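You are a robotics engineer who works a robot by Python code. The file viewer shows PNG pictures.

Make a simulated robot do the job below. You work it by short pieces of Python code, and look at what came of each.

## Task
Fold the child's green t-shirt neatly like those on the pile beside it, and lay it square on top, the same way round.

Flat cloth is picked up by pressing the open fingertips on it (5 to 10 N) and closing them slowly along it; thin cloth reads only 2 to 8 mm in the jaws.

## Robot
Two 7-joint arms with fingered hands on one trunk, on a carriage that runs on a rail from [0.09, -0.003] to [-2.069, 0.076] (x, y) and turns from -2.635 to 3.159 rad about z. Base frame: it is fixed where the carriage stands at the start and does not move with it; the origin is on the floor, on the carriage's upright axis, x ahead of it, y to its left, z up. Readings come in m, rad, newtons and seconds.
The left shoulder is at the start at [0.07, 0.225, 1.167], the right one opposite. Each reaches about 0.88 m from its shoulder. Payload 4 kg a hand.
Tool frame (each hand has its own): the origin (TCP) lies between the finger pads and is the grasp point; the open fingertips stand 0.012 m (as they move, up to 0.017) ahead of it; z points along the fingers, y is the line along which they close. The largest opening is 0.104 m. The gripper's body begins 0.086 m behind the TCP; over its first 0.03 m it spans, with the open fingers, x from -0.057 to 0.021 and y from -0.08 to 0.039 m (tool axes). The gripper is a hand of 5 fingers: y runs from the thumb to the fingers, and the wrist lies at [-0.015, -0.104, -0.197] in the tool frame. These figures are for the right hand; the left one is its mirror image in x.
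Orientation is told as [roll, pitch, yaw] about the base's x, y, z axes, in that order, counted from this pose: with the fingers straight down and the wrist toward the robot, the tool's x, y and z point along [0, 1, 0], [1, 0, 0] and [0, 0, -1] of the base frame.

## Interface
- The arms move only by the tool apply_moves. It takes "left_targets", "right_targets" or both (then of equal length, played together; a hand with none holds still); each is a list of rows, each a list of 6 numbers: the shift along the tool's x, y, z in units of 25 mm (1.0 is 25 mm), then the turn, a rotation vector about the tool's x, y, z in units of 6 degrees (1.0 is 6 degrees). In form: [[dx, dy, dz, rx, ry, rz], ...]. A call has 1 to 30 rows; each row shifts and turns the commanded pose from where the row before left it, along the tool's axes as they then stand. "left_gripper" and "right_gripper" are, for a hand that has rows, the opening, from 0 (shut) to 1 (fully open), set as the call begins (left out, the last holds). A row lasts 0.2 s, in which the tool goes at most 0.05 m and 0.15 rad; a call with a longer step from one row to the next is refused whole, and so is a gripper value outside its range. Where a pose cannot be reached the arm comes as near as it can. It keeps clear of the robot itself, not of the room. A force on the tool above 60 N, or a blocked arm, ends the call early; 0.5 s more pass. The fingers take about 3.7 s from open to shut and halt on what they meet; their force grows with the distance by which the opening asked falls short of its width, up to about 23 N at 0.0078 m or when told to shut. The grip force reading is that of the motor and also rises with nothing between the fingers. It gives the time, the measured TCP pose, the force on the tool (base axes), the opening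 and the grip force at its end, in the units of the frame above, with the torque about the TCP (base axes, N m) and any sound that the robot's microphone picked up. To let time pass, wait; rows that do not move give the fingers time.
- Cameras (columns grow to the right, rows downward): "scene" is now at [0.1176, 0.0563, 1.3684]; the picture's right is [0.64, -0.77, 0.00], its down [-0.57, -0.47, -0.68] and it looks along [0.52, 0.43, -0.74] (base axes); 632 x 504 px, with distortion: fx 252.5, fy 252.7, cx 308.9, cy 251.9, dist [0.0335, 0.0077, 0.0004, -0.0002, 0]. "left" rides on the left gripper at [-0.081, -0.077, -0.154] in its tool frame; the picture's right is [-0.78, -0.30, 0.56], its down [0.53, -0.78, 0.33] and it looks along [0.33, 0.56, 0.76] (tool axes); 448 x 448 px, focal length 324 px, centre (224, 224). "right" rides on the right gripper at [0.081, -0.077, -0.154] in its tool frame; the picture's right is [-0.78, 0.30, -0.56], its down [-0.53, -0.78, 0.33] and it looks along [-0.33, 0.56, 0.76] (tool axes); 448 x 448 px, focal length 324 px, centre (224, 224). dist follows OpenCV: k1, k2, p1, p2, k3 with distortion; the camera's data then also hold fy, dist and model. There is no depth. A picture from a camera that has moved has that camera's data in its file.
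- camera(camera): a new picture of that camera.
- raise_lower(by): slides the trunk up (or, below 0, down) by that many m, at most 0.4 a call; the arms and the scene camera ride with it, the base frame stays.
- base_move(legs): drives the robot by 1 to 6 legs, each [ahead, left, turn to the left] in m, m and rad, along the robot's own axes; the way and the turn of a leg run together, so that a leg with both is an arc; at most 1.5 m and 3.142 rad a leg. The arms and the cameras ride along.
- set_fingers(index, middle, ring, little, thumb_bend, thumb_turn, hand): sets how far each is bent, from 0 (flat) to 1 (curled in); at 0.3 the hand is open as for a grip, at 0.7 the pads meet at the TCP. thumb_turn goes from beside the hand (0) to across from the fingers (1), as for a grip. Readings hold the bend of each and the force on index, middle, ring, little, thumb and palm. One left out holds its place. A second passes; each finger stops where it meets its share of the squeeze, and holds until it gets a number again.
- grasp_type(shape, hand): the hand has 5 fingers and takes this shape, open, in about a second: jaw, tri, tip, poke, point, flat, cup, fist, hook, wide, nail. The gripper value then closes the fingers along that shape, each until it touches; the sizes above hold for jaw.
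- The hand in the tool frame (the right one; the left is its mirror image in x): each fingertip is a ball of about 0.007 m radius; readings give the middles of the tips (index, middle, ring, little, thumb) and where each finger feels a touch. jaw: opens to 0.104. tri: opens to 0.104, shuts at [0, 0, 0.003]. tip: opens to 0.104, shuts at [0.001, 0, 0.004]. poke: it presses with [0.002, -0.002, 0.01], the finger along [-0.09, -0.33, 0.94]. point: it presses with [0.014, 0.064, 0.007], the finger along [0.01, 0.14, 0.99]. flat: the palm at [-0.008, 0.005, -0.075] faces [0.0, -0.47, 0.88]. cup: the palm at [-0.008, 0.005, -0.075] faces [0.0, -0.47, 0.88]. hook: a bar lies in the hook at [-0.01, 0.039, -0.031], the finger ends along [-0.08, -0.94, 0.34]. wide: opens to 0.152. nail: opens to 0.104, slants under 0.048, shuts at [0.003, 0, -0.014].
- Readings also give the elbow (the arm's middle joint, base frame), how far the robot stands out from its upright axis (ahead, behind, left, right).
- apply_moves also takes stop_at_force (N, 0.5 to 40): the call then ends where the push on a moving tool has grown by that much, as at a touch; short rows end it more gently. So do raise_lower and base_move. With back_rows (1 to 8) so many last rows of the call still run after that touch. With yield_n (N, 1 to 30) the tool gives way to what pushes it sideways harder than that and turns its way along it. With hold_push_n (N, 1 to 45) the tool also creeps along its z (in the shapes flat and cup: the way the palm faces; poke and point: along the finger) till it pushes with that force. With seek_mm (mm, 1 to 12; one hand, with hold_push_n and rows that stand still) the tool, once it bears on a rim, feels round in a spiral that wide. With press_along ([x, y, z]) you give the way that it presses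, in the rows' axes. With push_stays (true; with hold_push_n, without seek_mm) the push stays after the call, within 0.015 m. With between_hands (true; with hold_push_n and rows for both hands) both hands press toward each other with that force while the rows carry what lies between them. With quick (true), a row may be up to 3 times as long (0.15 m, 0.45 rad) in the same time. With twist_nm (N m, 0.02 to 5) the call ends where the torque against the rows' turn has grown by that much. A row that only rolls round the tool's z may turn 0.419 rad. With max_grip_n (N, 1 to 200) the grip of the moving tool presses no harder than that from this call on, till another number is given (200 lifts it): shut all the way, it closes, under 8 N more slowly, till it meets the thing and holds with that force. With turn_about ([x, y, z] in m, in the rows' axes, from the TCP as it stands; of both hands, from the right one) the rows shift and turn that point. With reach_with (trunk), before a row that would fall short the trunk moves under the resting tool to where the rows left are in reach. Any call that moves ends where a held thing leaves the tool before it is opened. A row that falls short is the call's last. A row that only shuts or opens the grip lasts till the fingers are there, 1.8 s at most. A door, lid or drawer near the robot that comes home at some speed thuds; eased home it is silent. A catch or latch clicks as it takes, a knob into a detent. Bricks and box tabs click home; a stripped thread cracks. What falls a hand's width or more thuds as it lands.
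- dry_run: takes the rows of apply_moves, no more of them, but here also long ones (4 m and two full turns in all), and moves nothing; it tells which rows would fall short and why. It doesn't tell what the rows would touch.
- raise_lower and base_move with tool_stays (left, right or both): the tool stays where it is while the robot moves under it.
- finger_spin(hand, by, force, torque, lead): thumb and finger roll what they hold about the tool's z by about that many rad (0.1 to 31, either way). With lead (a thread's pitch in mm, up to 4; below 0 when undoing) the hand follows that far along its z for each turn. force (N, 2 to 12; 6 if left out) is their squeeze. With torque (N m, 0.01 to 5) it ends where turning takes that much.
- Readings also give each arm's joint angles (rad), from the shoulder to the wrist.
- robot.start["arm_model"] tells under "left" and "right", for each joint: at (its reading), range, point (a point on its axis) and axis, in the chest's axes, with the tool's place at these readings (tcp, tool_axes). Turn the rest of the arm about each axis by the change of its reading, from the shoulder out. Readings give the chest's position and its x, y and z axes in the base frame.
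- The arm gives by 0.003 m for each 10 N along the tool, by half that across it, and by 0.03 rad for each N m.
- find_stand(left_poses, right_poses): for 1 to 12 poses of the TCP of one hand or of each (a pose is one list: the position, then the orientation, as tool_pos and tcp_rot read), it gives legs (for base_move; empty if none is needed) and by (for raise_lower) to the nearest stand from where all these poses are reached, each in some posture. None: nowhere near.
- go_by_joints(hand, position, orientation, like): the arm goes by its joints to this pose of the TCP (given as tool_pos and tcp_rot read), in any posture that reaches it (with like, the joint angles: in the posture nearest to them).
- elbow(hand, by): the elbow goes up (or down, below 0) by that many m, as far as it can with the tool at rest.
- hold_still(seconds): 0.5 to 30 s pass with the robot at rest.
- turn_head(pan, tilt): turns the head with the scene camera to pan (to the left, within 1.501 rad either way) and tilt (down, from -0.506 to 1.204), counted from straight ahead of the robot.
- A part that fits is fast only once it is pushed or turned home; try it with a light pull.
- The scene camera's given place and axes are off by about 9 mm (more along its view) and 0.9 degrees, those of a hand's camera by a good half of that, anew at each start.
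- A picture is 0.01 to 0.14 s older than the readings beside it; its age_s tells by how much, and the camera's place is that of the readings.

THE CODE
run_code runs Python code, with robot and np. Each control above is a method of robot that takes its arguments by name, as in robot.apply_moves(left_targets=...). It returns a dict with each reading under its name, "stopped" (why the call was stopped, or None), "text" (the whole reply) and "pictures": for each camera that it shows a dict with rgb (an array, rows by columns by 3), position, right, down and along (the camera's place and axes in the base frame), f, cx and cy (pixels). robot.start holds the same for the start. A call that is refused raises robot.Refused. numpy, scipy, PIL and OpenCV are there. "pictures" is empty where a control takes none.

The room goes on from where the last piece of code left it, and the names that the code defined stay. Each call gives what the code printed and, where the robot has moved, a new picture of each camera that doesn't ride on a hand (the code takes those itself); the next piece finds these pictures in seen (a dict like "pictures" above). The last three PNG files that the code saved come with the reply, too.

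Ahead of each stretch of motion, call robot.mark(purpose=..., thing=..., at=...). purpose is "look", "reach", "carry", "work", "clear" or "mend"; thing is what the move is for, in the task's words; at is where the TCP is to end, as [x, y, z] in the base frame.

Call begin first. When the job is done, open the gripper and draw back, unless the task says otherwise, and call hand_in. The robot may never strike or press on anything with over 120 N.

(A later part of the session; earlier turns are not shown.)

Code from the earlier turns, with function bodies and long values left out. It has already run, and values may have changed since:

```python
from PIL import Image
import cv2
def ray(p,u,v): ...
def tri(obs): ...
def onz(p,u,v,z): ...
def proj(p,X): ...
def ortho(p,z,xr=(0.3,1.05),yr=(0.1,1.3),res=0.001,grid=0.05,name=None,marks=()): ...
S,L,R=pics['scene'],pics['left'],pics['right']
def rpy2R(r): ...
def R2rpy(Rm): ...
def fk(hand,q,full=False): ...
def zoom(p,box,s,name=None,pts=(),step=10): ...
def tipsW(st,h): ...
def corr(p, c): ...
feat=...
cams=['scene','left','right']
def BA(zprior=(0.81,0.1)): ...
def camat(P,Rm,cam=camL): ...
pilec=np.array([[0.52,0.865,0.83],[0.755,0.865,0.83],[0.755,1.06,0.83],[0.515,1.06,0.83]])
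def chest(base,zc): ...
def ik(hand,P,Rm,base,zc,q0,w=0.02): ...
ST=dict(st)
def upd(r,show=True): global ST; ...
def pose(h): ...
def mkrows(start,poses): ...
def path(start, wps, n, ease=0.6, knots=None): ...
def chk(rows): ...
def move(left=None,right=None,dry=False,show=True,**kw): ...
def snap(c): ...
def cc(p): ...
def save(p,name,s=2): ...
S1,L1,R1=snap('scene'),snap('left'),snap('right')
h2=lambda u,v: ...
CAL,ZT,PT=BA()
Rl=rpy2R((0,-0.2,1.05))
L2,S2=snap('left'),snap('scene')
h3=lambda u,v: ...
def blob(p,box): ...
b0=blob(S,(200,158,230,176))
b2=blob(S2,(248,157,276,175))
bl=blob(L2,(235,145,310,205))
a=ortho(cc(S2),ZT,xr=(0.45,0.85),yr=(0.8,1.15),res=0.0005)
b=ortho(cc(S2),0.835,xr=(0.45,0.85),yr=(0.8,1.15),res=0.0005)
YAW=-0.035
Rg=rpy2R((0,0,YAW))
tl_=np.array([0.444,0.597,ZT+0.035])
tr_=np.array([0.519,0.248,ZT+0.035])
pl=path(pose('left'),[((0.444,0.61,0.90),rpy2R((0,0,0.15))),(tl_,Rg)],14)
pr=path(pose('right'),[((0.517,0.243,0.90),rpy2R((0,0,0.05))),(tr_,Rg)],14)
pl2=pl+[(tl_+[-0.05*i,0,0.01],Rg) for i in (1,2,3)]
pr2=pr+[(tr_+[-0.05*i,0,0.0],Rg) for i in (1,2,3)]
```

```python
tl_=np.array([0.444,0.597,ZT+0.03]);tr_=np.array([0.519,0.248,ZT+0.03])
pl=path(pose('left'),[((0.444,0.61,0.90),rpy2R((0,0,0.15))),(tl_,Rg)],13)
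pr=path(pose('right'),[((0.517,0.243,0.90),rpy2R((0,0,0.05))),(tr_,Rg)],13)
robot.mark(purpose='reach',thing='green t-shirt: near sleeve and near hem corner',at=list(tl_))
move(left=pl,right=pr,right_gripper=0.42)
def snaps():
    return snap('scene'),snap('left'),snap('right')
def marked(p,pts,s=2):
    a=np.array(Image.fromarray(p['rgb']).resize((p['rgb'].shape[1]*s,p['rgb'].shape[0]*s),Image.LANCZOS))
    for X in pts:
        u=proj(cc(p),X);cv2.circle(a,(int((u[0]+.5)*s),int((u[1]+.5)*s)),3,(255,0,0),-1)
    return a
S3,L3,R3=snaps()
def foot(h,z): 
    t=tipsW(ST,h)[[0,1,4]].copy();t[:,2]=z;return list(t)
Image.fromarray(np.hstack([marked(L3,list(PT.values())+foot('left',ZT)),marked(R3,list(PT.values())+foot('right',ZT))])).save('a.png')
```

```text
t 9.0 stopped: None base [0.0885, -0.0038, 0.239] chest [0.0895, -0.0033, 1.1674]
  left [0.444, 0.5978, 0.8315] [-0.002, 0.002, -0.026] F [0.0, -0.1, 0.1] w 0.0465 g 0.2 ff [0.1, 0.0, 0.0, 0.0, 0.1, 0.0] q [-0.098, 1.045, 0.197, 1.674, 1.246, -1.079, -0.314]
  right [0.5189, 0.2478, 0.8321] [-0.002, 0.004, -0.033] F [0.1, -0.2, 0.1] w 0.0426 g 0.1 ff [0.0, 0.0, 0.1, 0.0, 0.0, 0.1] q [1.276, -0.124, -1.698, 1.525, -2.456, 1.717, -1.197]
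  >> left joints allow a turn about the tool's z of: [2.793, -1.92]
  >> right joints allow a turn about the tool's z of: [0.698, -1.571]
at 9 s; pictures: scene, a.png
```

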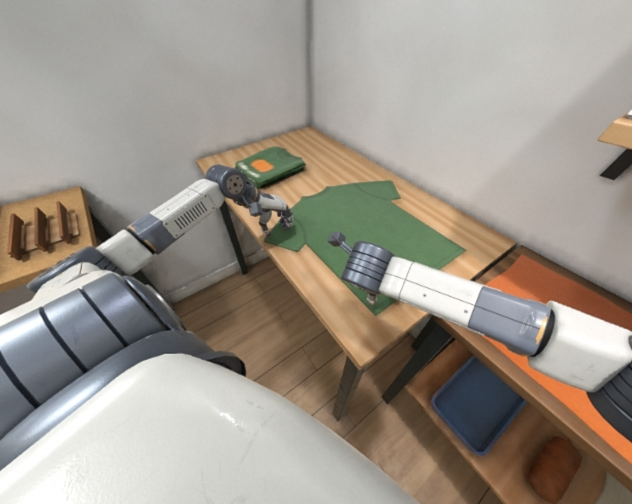

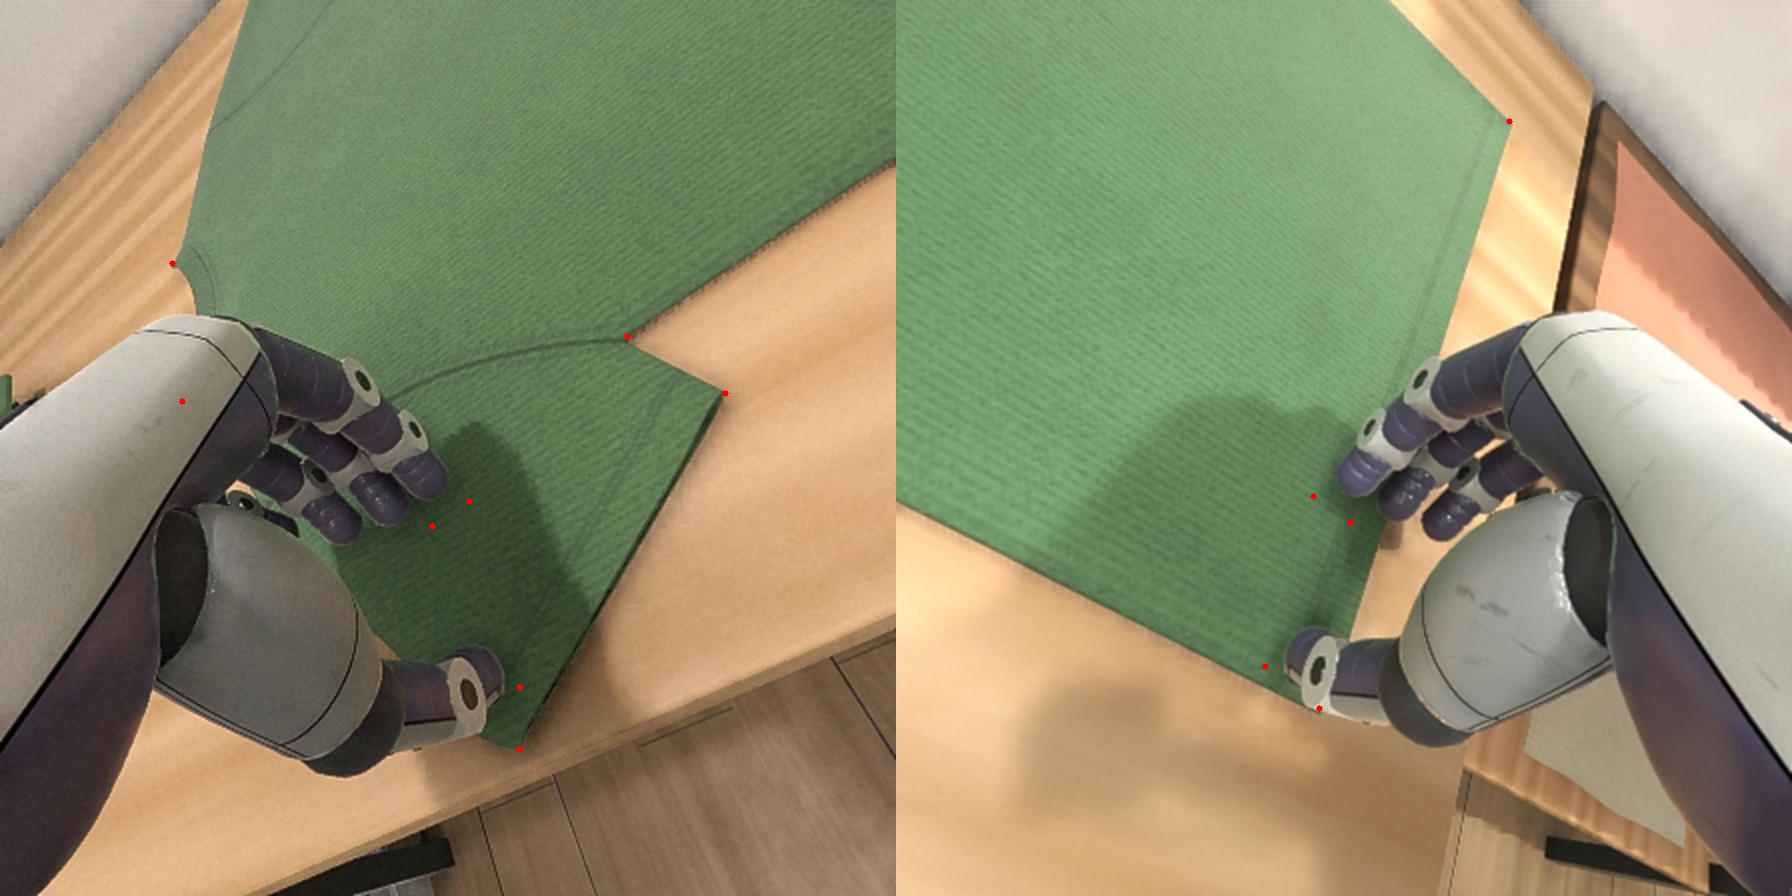

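```python
robot.mark(purpose='reach',thing='green t-shirt: pinch near sleeve and hem corner',at=[0.444,0.597,ZT+0.011])
rows=[[0,0,0.25,0,0,0],[0,0,0.2,0,0,0],[0,0,0.1,0,0,0]]+[[0]*6]*5
r=upd(robot.apply_moves(left_targets=rows,right_targets=rows,hold_push_n=7))
print(ST['left_fingertips'],ST['right_fingertips'])
S4,L4,R4=snaps()
Image.fromarray(np.hstack([marked(L4,[]),marked(R4,[])])).save('a.png')
```

```text
t 11.1 stopped: None base [0.0885, -0.0038, 0.239] chest [0.0887, -0.0043, 1.1673]
  left [0.4452, 0.5976, 0.8136] [0.002, -0.002, -0.026] F [0.2, 0.1, 6.2] w 0.0464 g 0.1 ff [0.1, 0.1, 0.0, 0.1, 0.0, 0.0] q [-0.089, 1.019, 0.168, 1.646, 1.227, -1.045, -0.337]
  right [0.5187, 0.248, 0.8131] [0.002, -0.004, -0.033] F [0.8, 0.4, 5.7] w 0.0434 g 0.0 ff [0.0, 0.0, 0.0, 0.1, 0.1, 0.0] q [1.251, -0.133, -1.735, 1.496, -2.482, 1.684, -1.183]
  >> left joints allow a turn about the tool's z of: [2.618, -1.92]
  >> right joints allow a turn about the tool's z of: [0.698, -1.571]
[[-0.0054, 0.0308, 0.0038], [0.0105, 0.0301, 0.0036], [0.0276, 0.0309, -0.0004], [0.0421, 0.0338, -0.012], [0.0006, -0.0311, 0.0029]] [[0.0058, 0.0294, 0.0037], [-0.011, 0.0286, 0.004], [-0.0274, 0.0286, 0.0001], [-0.0415, 0.0315, -0.0122], [-0.0006, -0.0305, 0.0029]]
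at 11 s; pictures: scene, a.png
```

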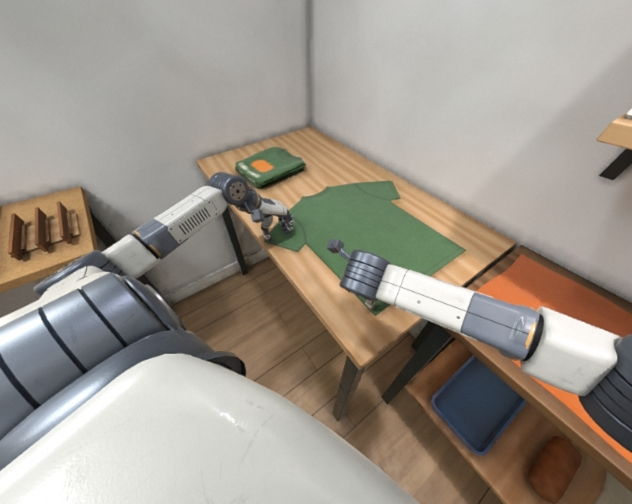

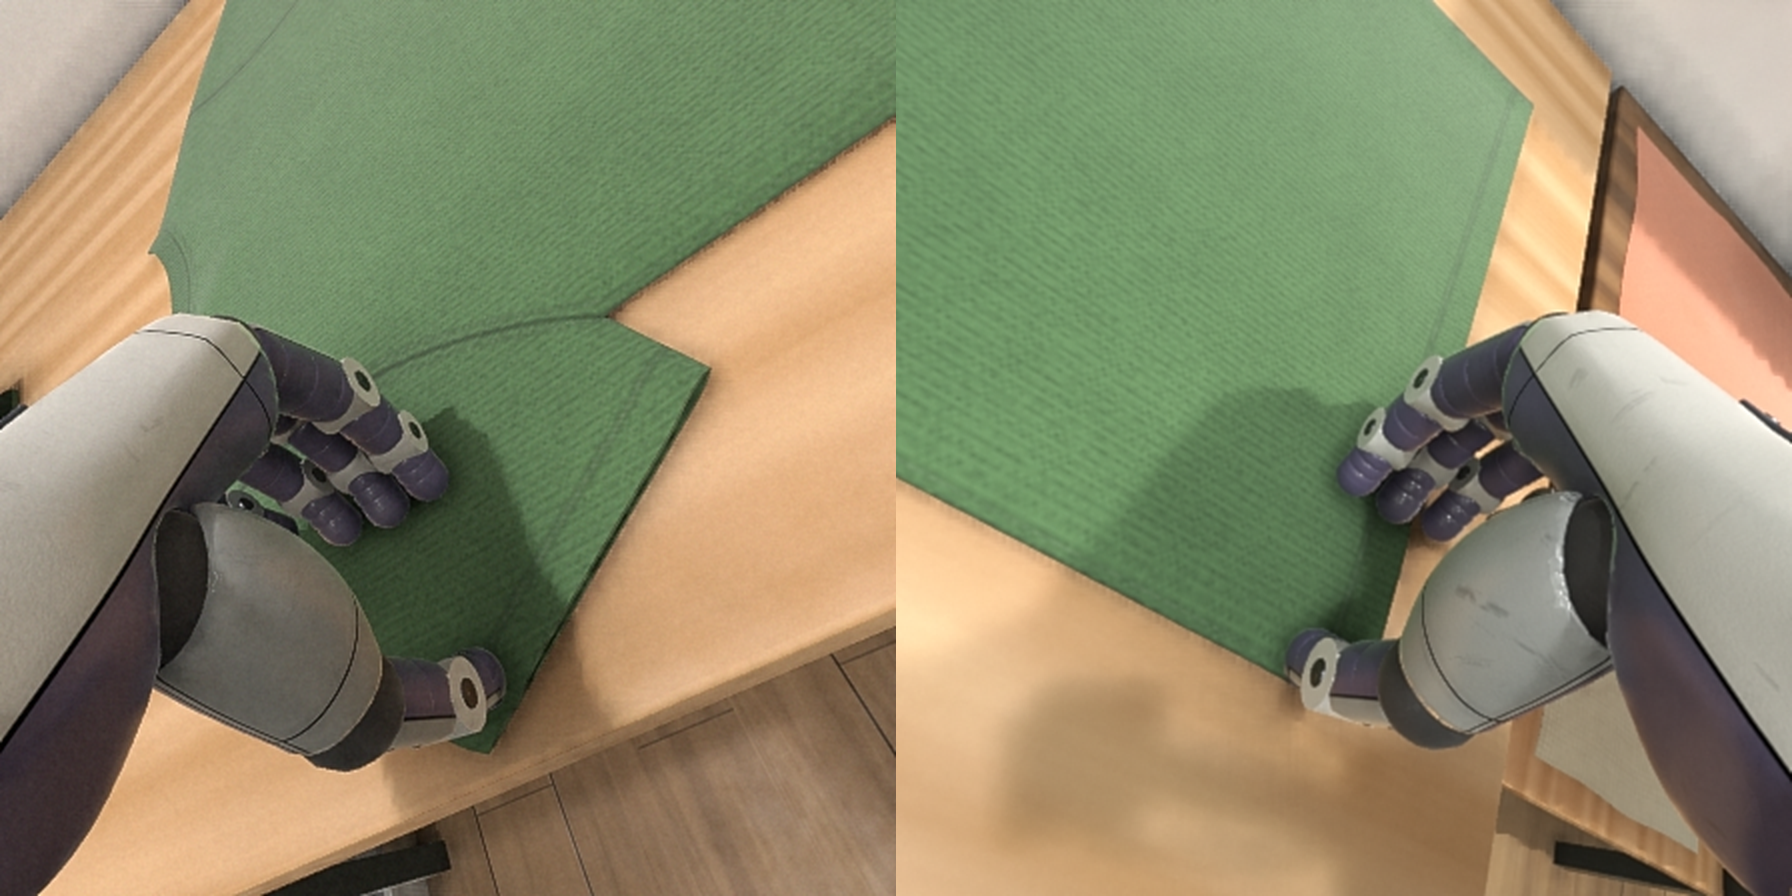

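```python
rows=[[0]*6]*11
r=upd(robot.apply_moves(left_targets=rows,right_targets=rows,left_gripper=0,right_gripper=0,hold_push_n=7))
print(ST['left_fingertips'],ST['right_fingertips'])
def look(name='a.png'):
    global Sx,Lx,Rx
    Sx,Lx,Rx=snaps()
    Image.fromarray(np.hstack([marked(Lx,[]),marked(Rx,[])])).save(name)
look()
```

```text
t 15.7 stopped: None base [0.0885, -0.0038, 0.239] chest [0.0885, -0.0044, 1.1674]
  left [0.4442, 0.5976, 0.8139] [0.002, -0.002, -0.026] F [-0.6, 0.2, 7.1] w 0.0 g 23.4 ff [0.0, 0.0, 0.1, 0.1, 0.1, 0.0] q [-0.094, 1.019, 0.171, 1.648, 1.227, -1.045, -0.337]
  right [0.518, 0.248, 0.8136] [0.004, 0.0, -0.033] F [0.7, 0.4, 7.0] w 0.0 g 22.7 ff [0.1, 0.1, 0.0, 0.0, 0.1, 0.1] q [1.251, -0.131, -1.733, 1.497, -2.478, 1.682, -1.183]
  >> left joints allow a turn about the tool's z of: [2.618, -1.92]
  >> right joints allow a turn about the tool's z of: [0.698, -1.571]
[[-0.0063, 0.004, 0.0044], [0.0093, 0.002, 0.0043], [0.0277, -0.0014, 0.0016], [0.0427, 0.0023, -0.0114], [0.0, -0.0099, 0.0048]] [[0.007, 0.0049, 0.0064], [-0.0112, 0.0054, 0.0042], [-0.0273, 0.0001, 0.0007], [-0.043, 0.0022, -0.0119], [0.0003, -0.0098, 0.0044]]
at 16 s; pictures: scene, a.png
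```

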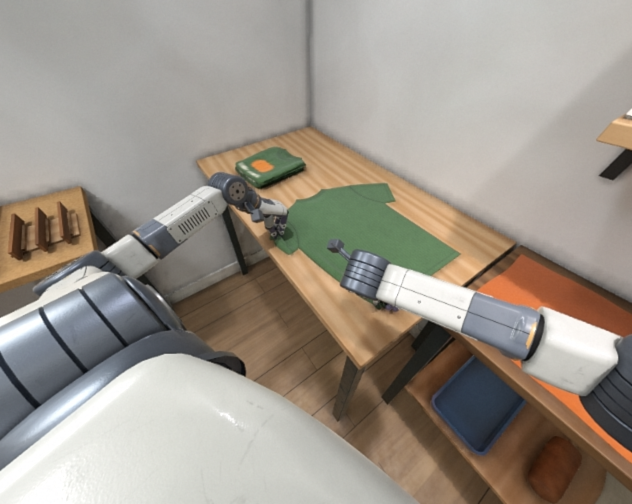

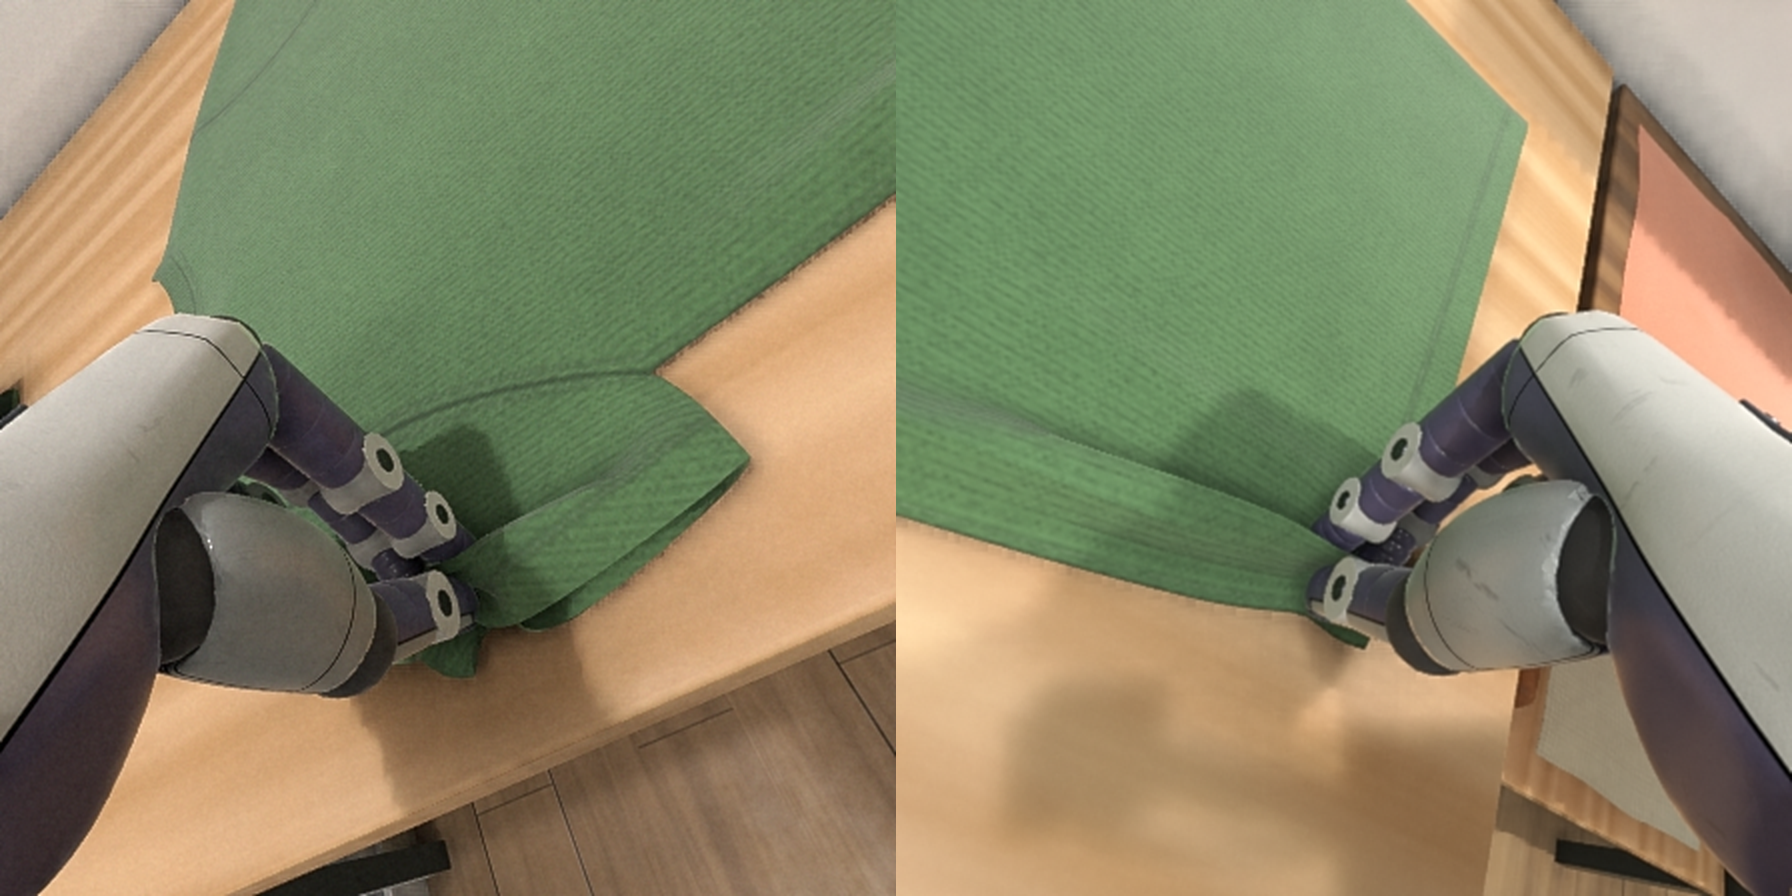

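```python
Pl,_=pose('left');Pr,_=pose('right')
D=np.array([-0.125,0.002,0])
pl=path(pose('left'),[(Pl+[-0.008,0,0.018],Rg),(Pl+D+[0,0,0.035],Rg)],14,knots=[0,0.2,1])
pr=path(pose('right'),[(Pr+[-0.008,0,0.015],Rg),(Pr+D+[0,0,0.022],Rg)],14,knots=[0,0.2,1])
robot.mark(purpose='work',thing='green t-shirt: draw it within reach and fold the near side in',at=list(pl[-1][0]))
move(left=pl,right=pr)
look()
ortho(cc(Sx),ZT,xr=(0.25,0.95),yr=(0.1,0.9),name='o.png')
```

```text
t 19.0 stopped: None base [0.0885, -0.0038, 0.239] chest [0.0892, -0.0033, 1.1674]
  left [0.319, 0.6002, 0.845] [-0.005, 0.002, -0.044] F [0.2, 0.0, 0.1] w 0.0 g 22.6 ff [0.0, 0.0, 0.0, 0.1, 0.0, 0.0] q [-0.583, 0.873, 0.771, 1.873, 1.347, -1.215, -0.513]
  right [0.3929, 0.2502, 0.8324] [0.0, 0.004, -0.033] F [0.3, 0.1, -0.1] w 0.0 g 23.0 ff [0.0, 0.0, 0.0, 0.0, 0.0, 0.0] q [1.147, -0.276, -1.721, 1.679, -2.506, 1.974, -1.0]
  >> left joints allow a turn about the tool's z of: [2.793, -1.745]
  >> right joints allow a turn about the tool's z of: [0.175, -1.92]
at 19 s; pictures: scene, a.png, o.png
```

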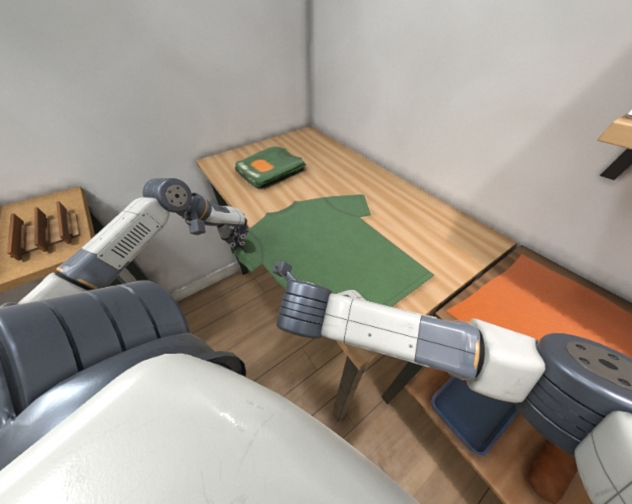

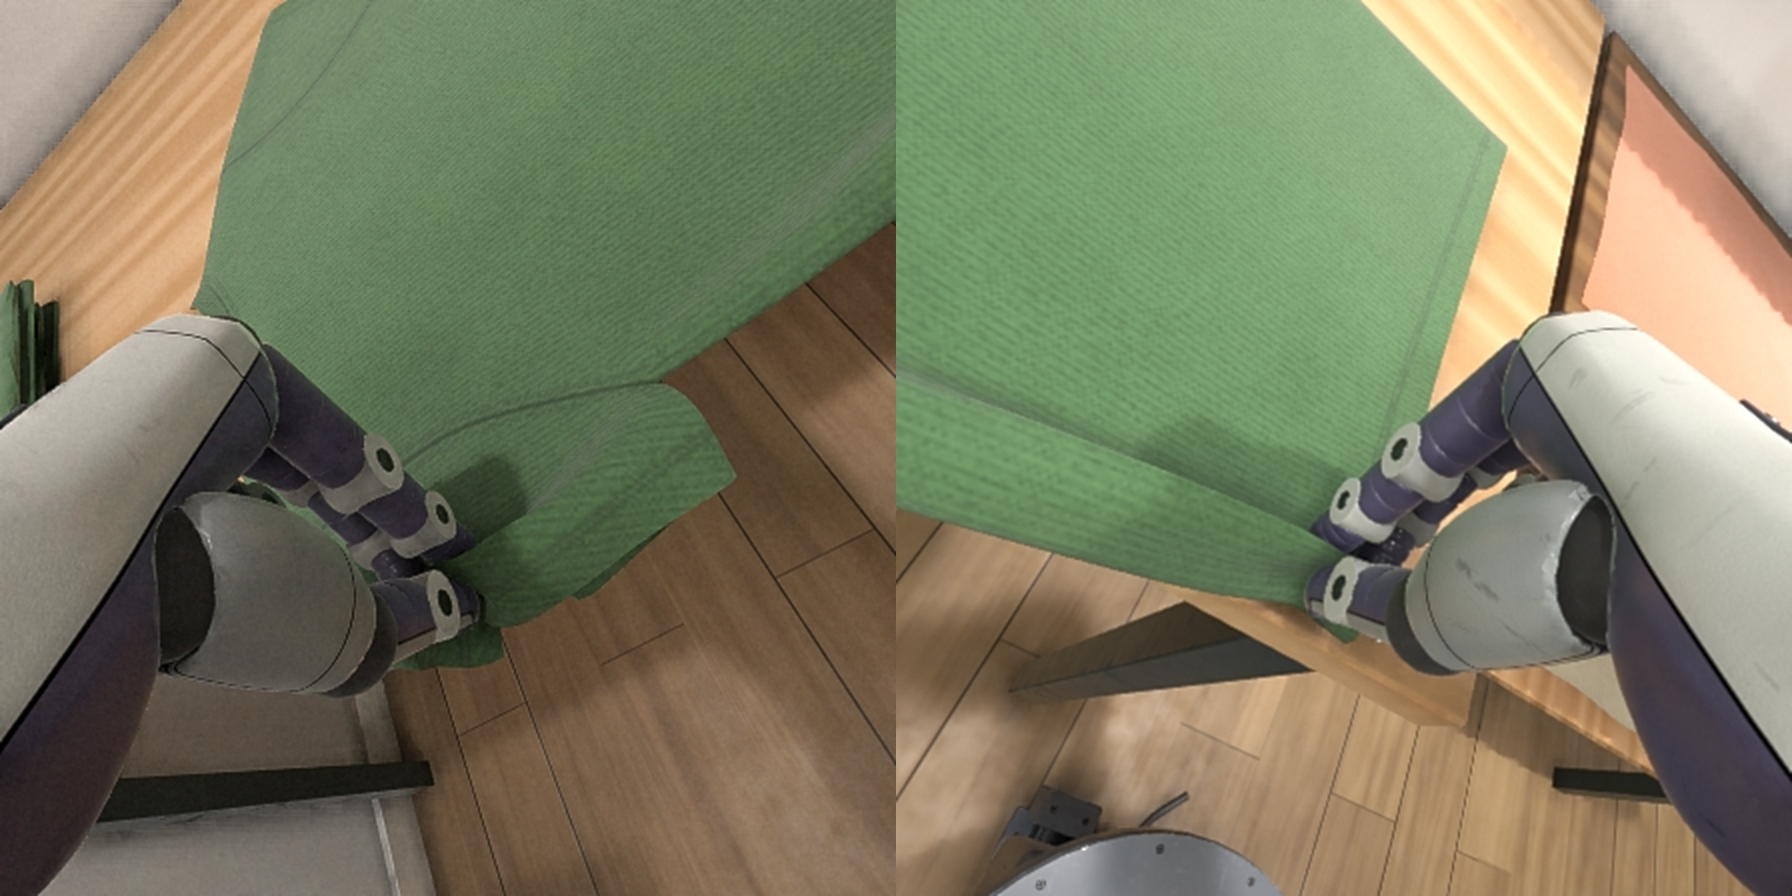

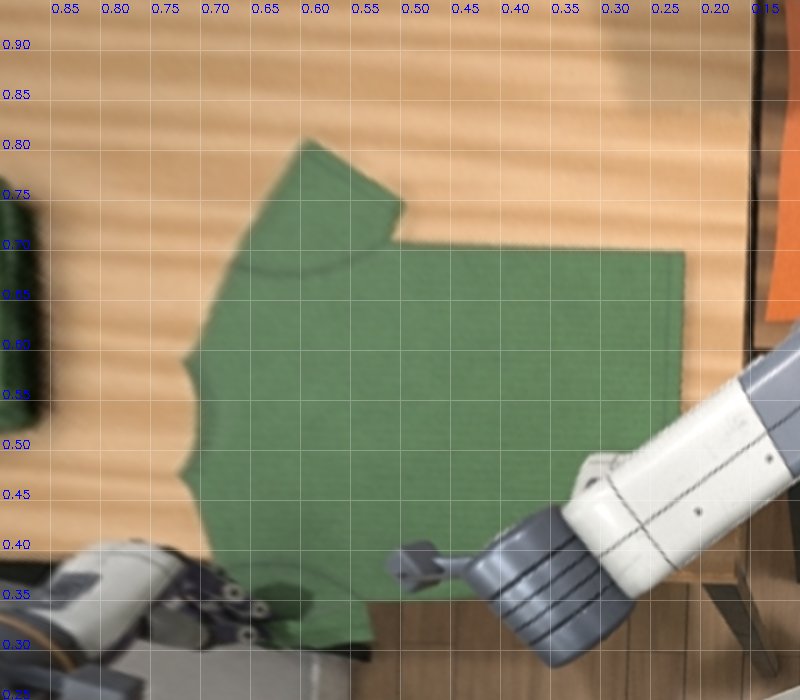

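```python
pl=path(pose('left'),[((0.355,0.599,0.888),Rg),((0.435,0.597,0.908),Rg),((0.505,0.595,0.880),Rg),((0.545,0.594,0.832),Rg)],18,knots=[0,.22,.5,.76,1])
pr=path(pose('right'),[((0.401,0.249,0.843),Rg),((0.421,0.248,0.850),Rg),((0.441,0.247,0.843),Rg),((0.453,0.247,0.829),Rg)],18,knots=[0,.22,.5,.76,1])
robot.mark(purpose='work',thing='green t-shirt: fold the near side in',at=list(pl[-1][0]))
move(left=pl,right=pr)
look()
ortho(cc(Sx),ZT,xr=(0.25,0.95),yr=(0.1,0.9),name='o.png')
```

```text
t 23.4 stopped: None base [0.0885, -0.0038, 0.239] chest [0.0897, -0.0032, 1.1678]
  left [0.5457, 0.5947, 0.8318] [0.0, 0.0, -0.035] F [-0.2, -0.1, 0.3] w 0.0 g 23.4 ff [0.1, 0.1, 0.0, 0.0, 0.1, 0.1] q [0.45, 0.997, -0.309, 1.414, 1.197, -1.051, -0.281]
  right [0.4541, 0.2469, 0.8286] [-0.007, -0.003, -0.035] F [0.2, 0.6, 0.1] w 0.0 g 23.0 ff [0.0, 0.1, 0.0, 0.0, 0.0, 0.1] q [1.194, -0.188, -1.7, 1.621, -2.512, 1.868, -1.105]
  >> left joints allow a turn about the tool's z of: [1.396, -2.094]
  >> right joints allow a turn about the tool's z of: [0.524, -1.745]
at 24 s; pictures: scene, a.png, o.png
```

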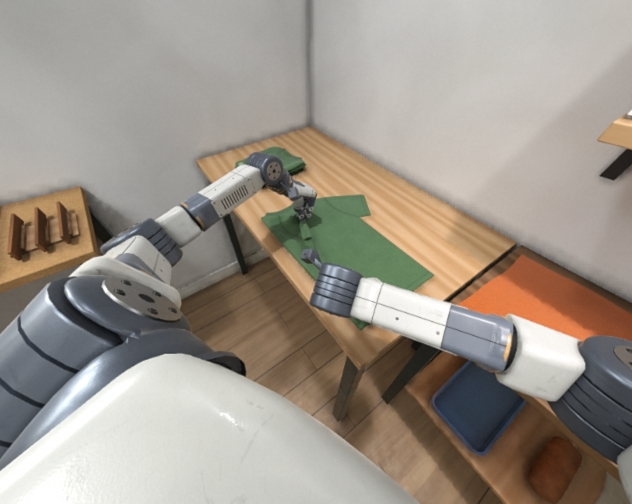

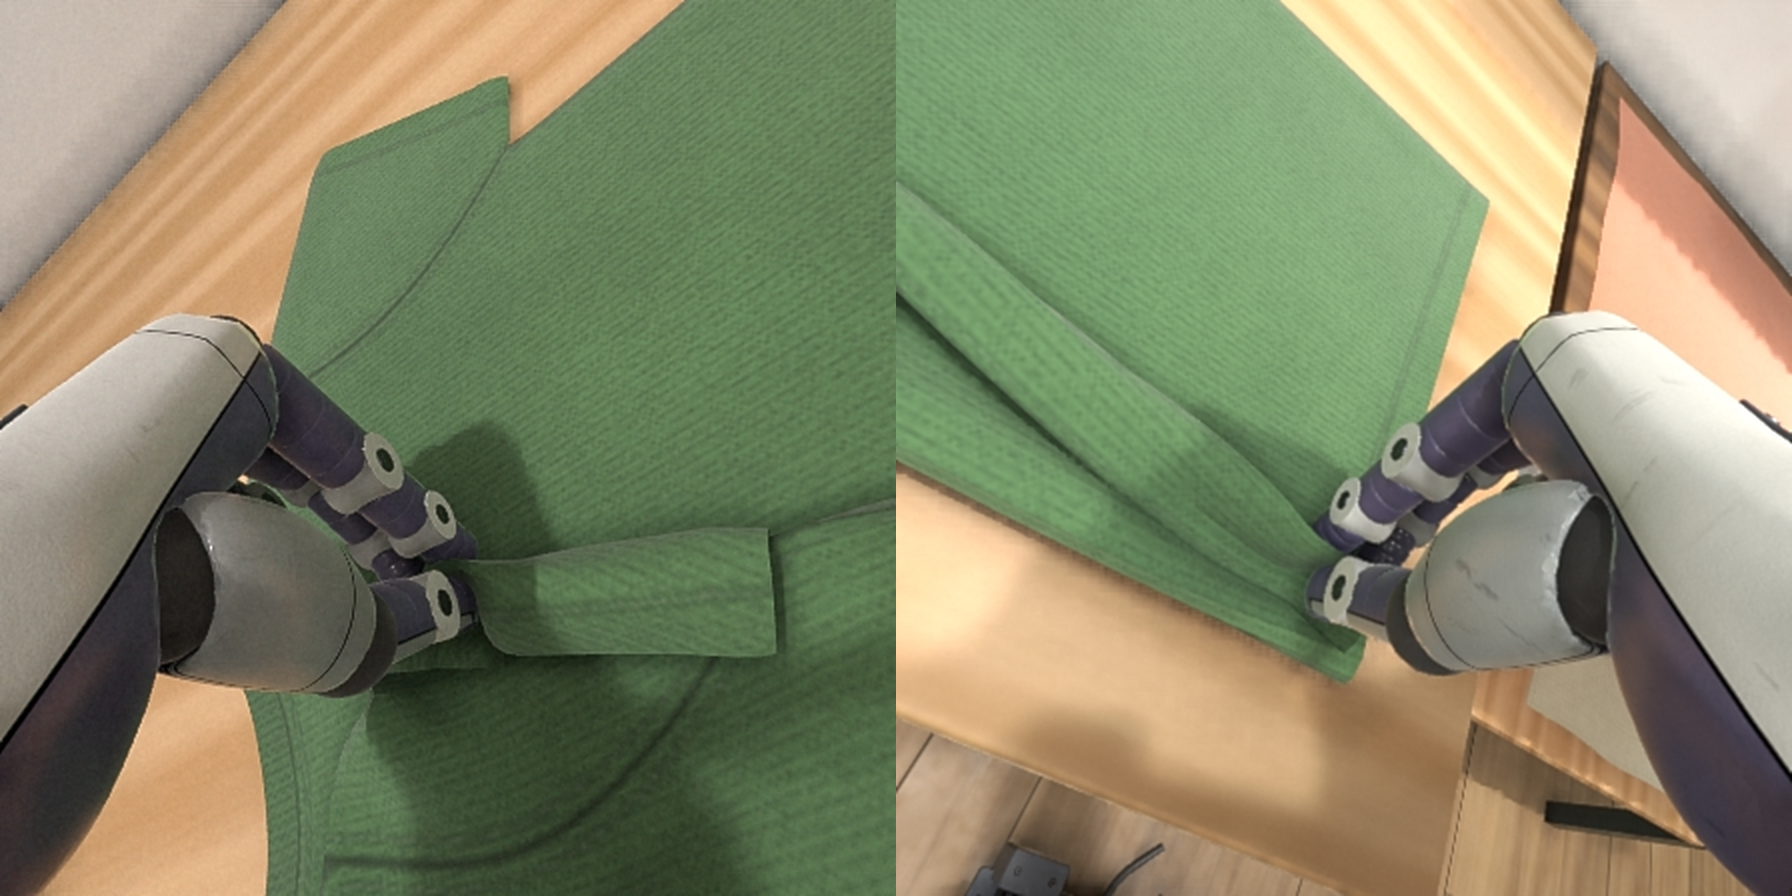

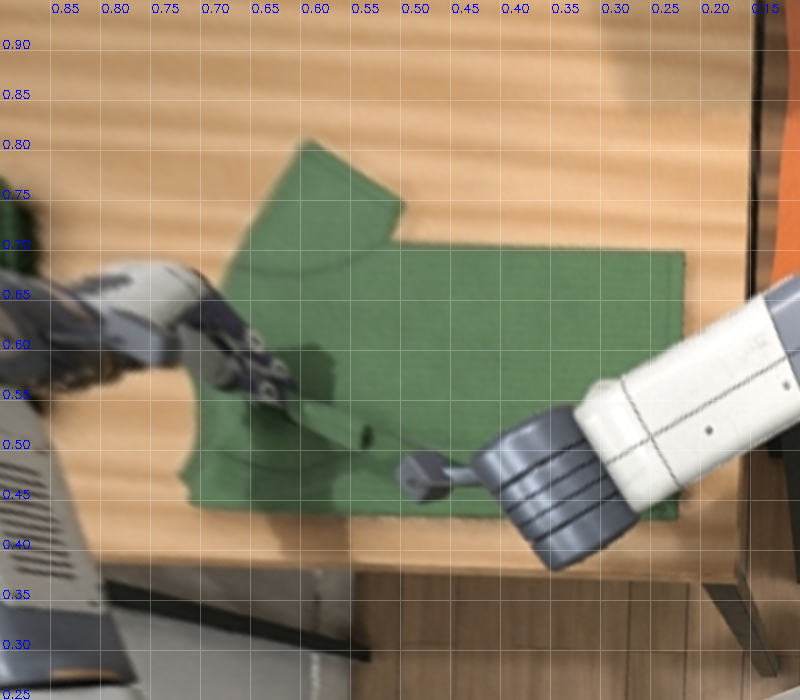

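```python
Pl,_=pose('left');Pr,_=pose('right')
pl=path(pose('left'),[(Pl+[0.012,0,0],Rg)],8)
pr=path(pose('right'),[(Pr+[0.012,0,0],Rg)],8)
robot.mark(purpose='clear',thing='green t-shirt: let the near flap go',at=list(pl[-1][0]))
move(left=pl,right=pr,left_gripper=0.45,right_gripper=0.42)
look()
ortho(cc(Sx),ZT,xr=(0.25,0.95),yr=(0.1,0.9),name='o.png')
```

```text
t 25.7 stopped: None base [0.0885, -0.0038, 0.239] chest [0.0896, -0.0034, 1.1678]
  left [0.5574, 0.5951, 0.8308] [0.0, 0.0, -0.035] F [-0.2, 0.2, 0.0] w 0.0467 g 0.2 ff [0.0, 0.1, 0.0, 0.0, 0.0, 0.1] q [0.499, 0.965, -0.332, 1.372, 1.18, -1.063, -0.293]
  right [0.4659, 0.2464, 0.8286] [0.005, 0.0, -0.035] F [0.2, 0.2, -0.1] w 0.0439 g 0.0 ff [0.0, 0.0, 0.0, 0.0, 0.1, 0.0] q [1.189, -0.164, -1.682, 1.616, -2.527, 1.845, -1.131]
  >> left joints allow a turn about the tool's z of: [1.222, -2.967]
  >> right joints allow a turn about the tool's z of: [0.524, -1.745]
at 26 s; pictures: scene, a.png, o.png
```

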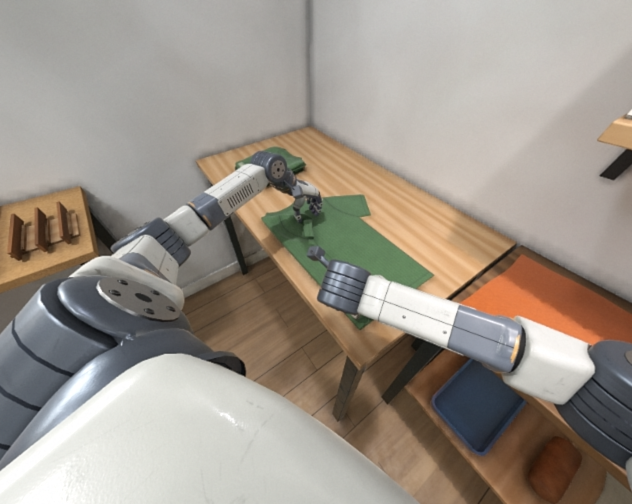

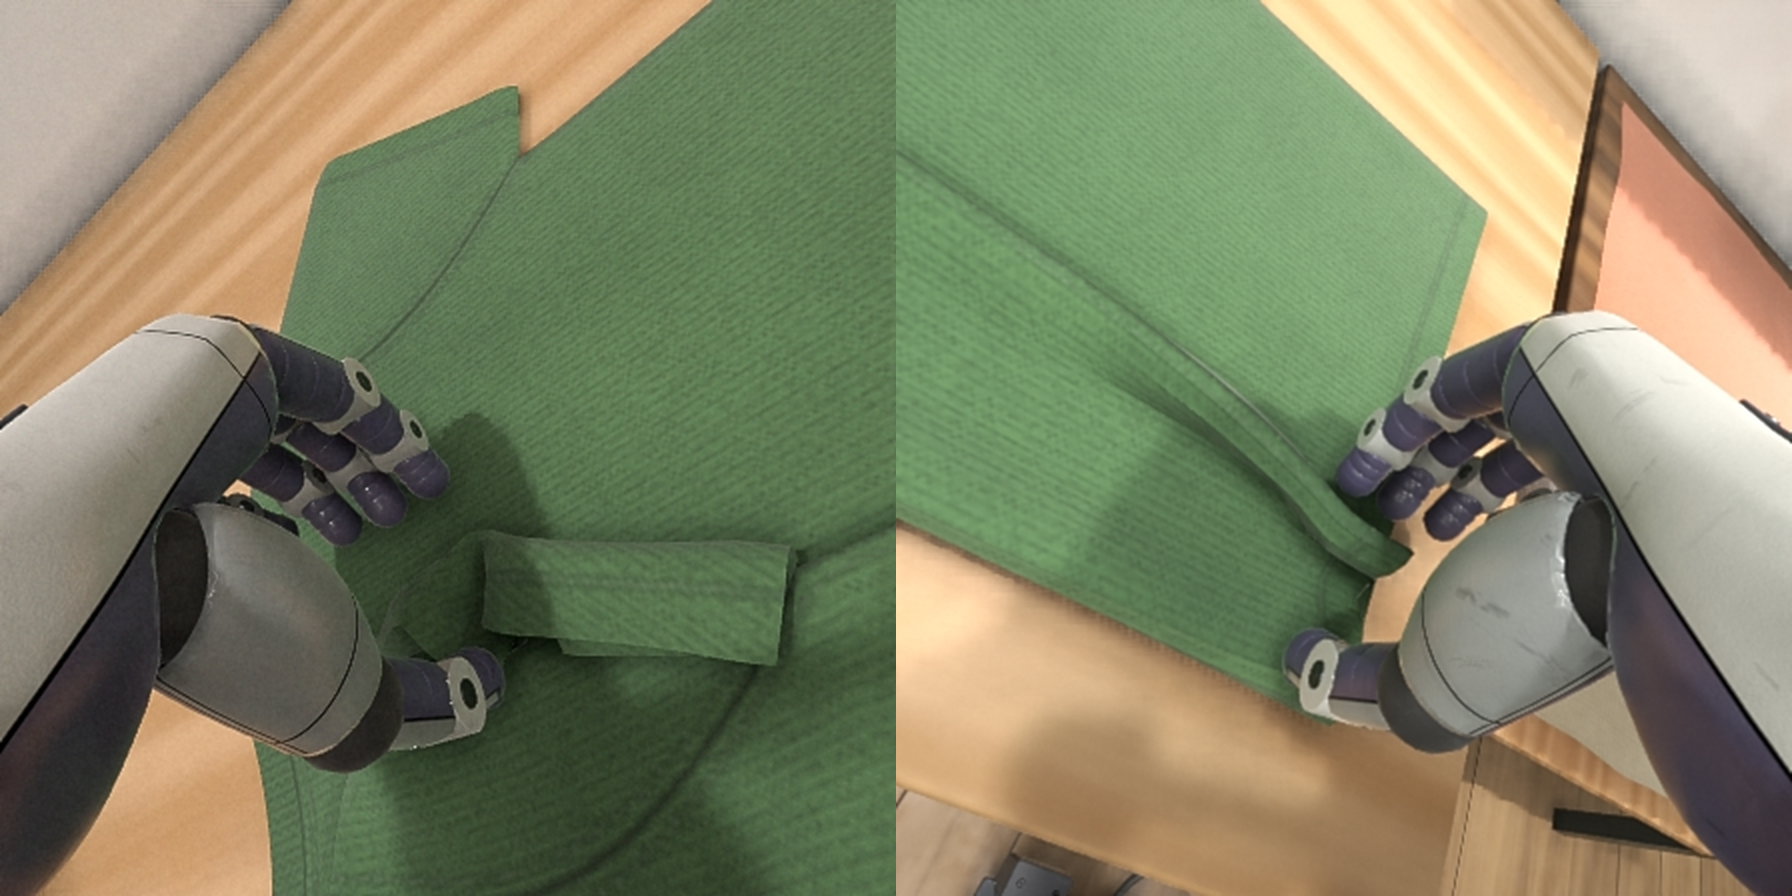

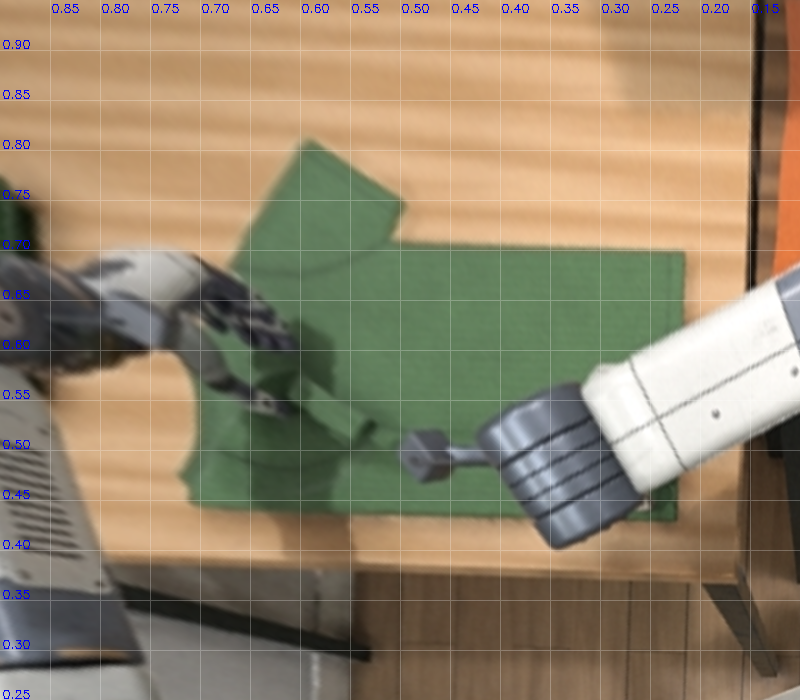

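```python
a=zoom(Lx,(160,230,420,380),5);b=zoom(Rx,(60,150,320,380),5)
Image.fromarray(a).save('a.png');Image.fromarray(b).save('b.png')
a=ortho(cc(Lx),0.812,xr=(0.40,0.65),yr=(0.45,0.72),res=0.0004);b=ortho(cc(Rx),0.812,xr=(0.40,0.65),yr=(0.18,0.45),res=0.0004)
Image.fromarray(np.hstack([a,b])).save('c.png')
```

```text
at 26 s; pictures: a.png, b.png, c.png
```

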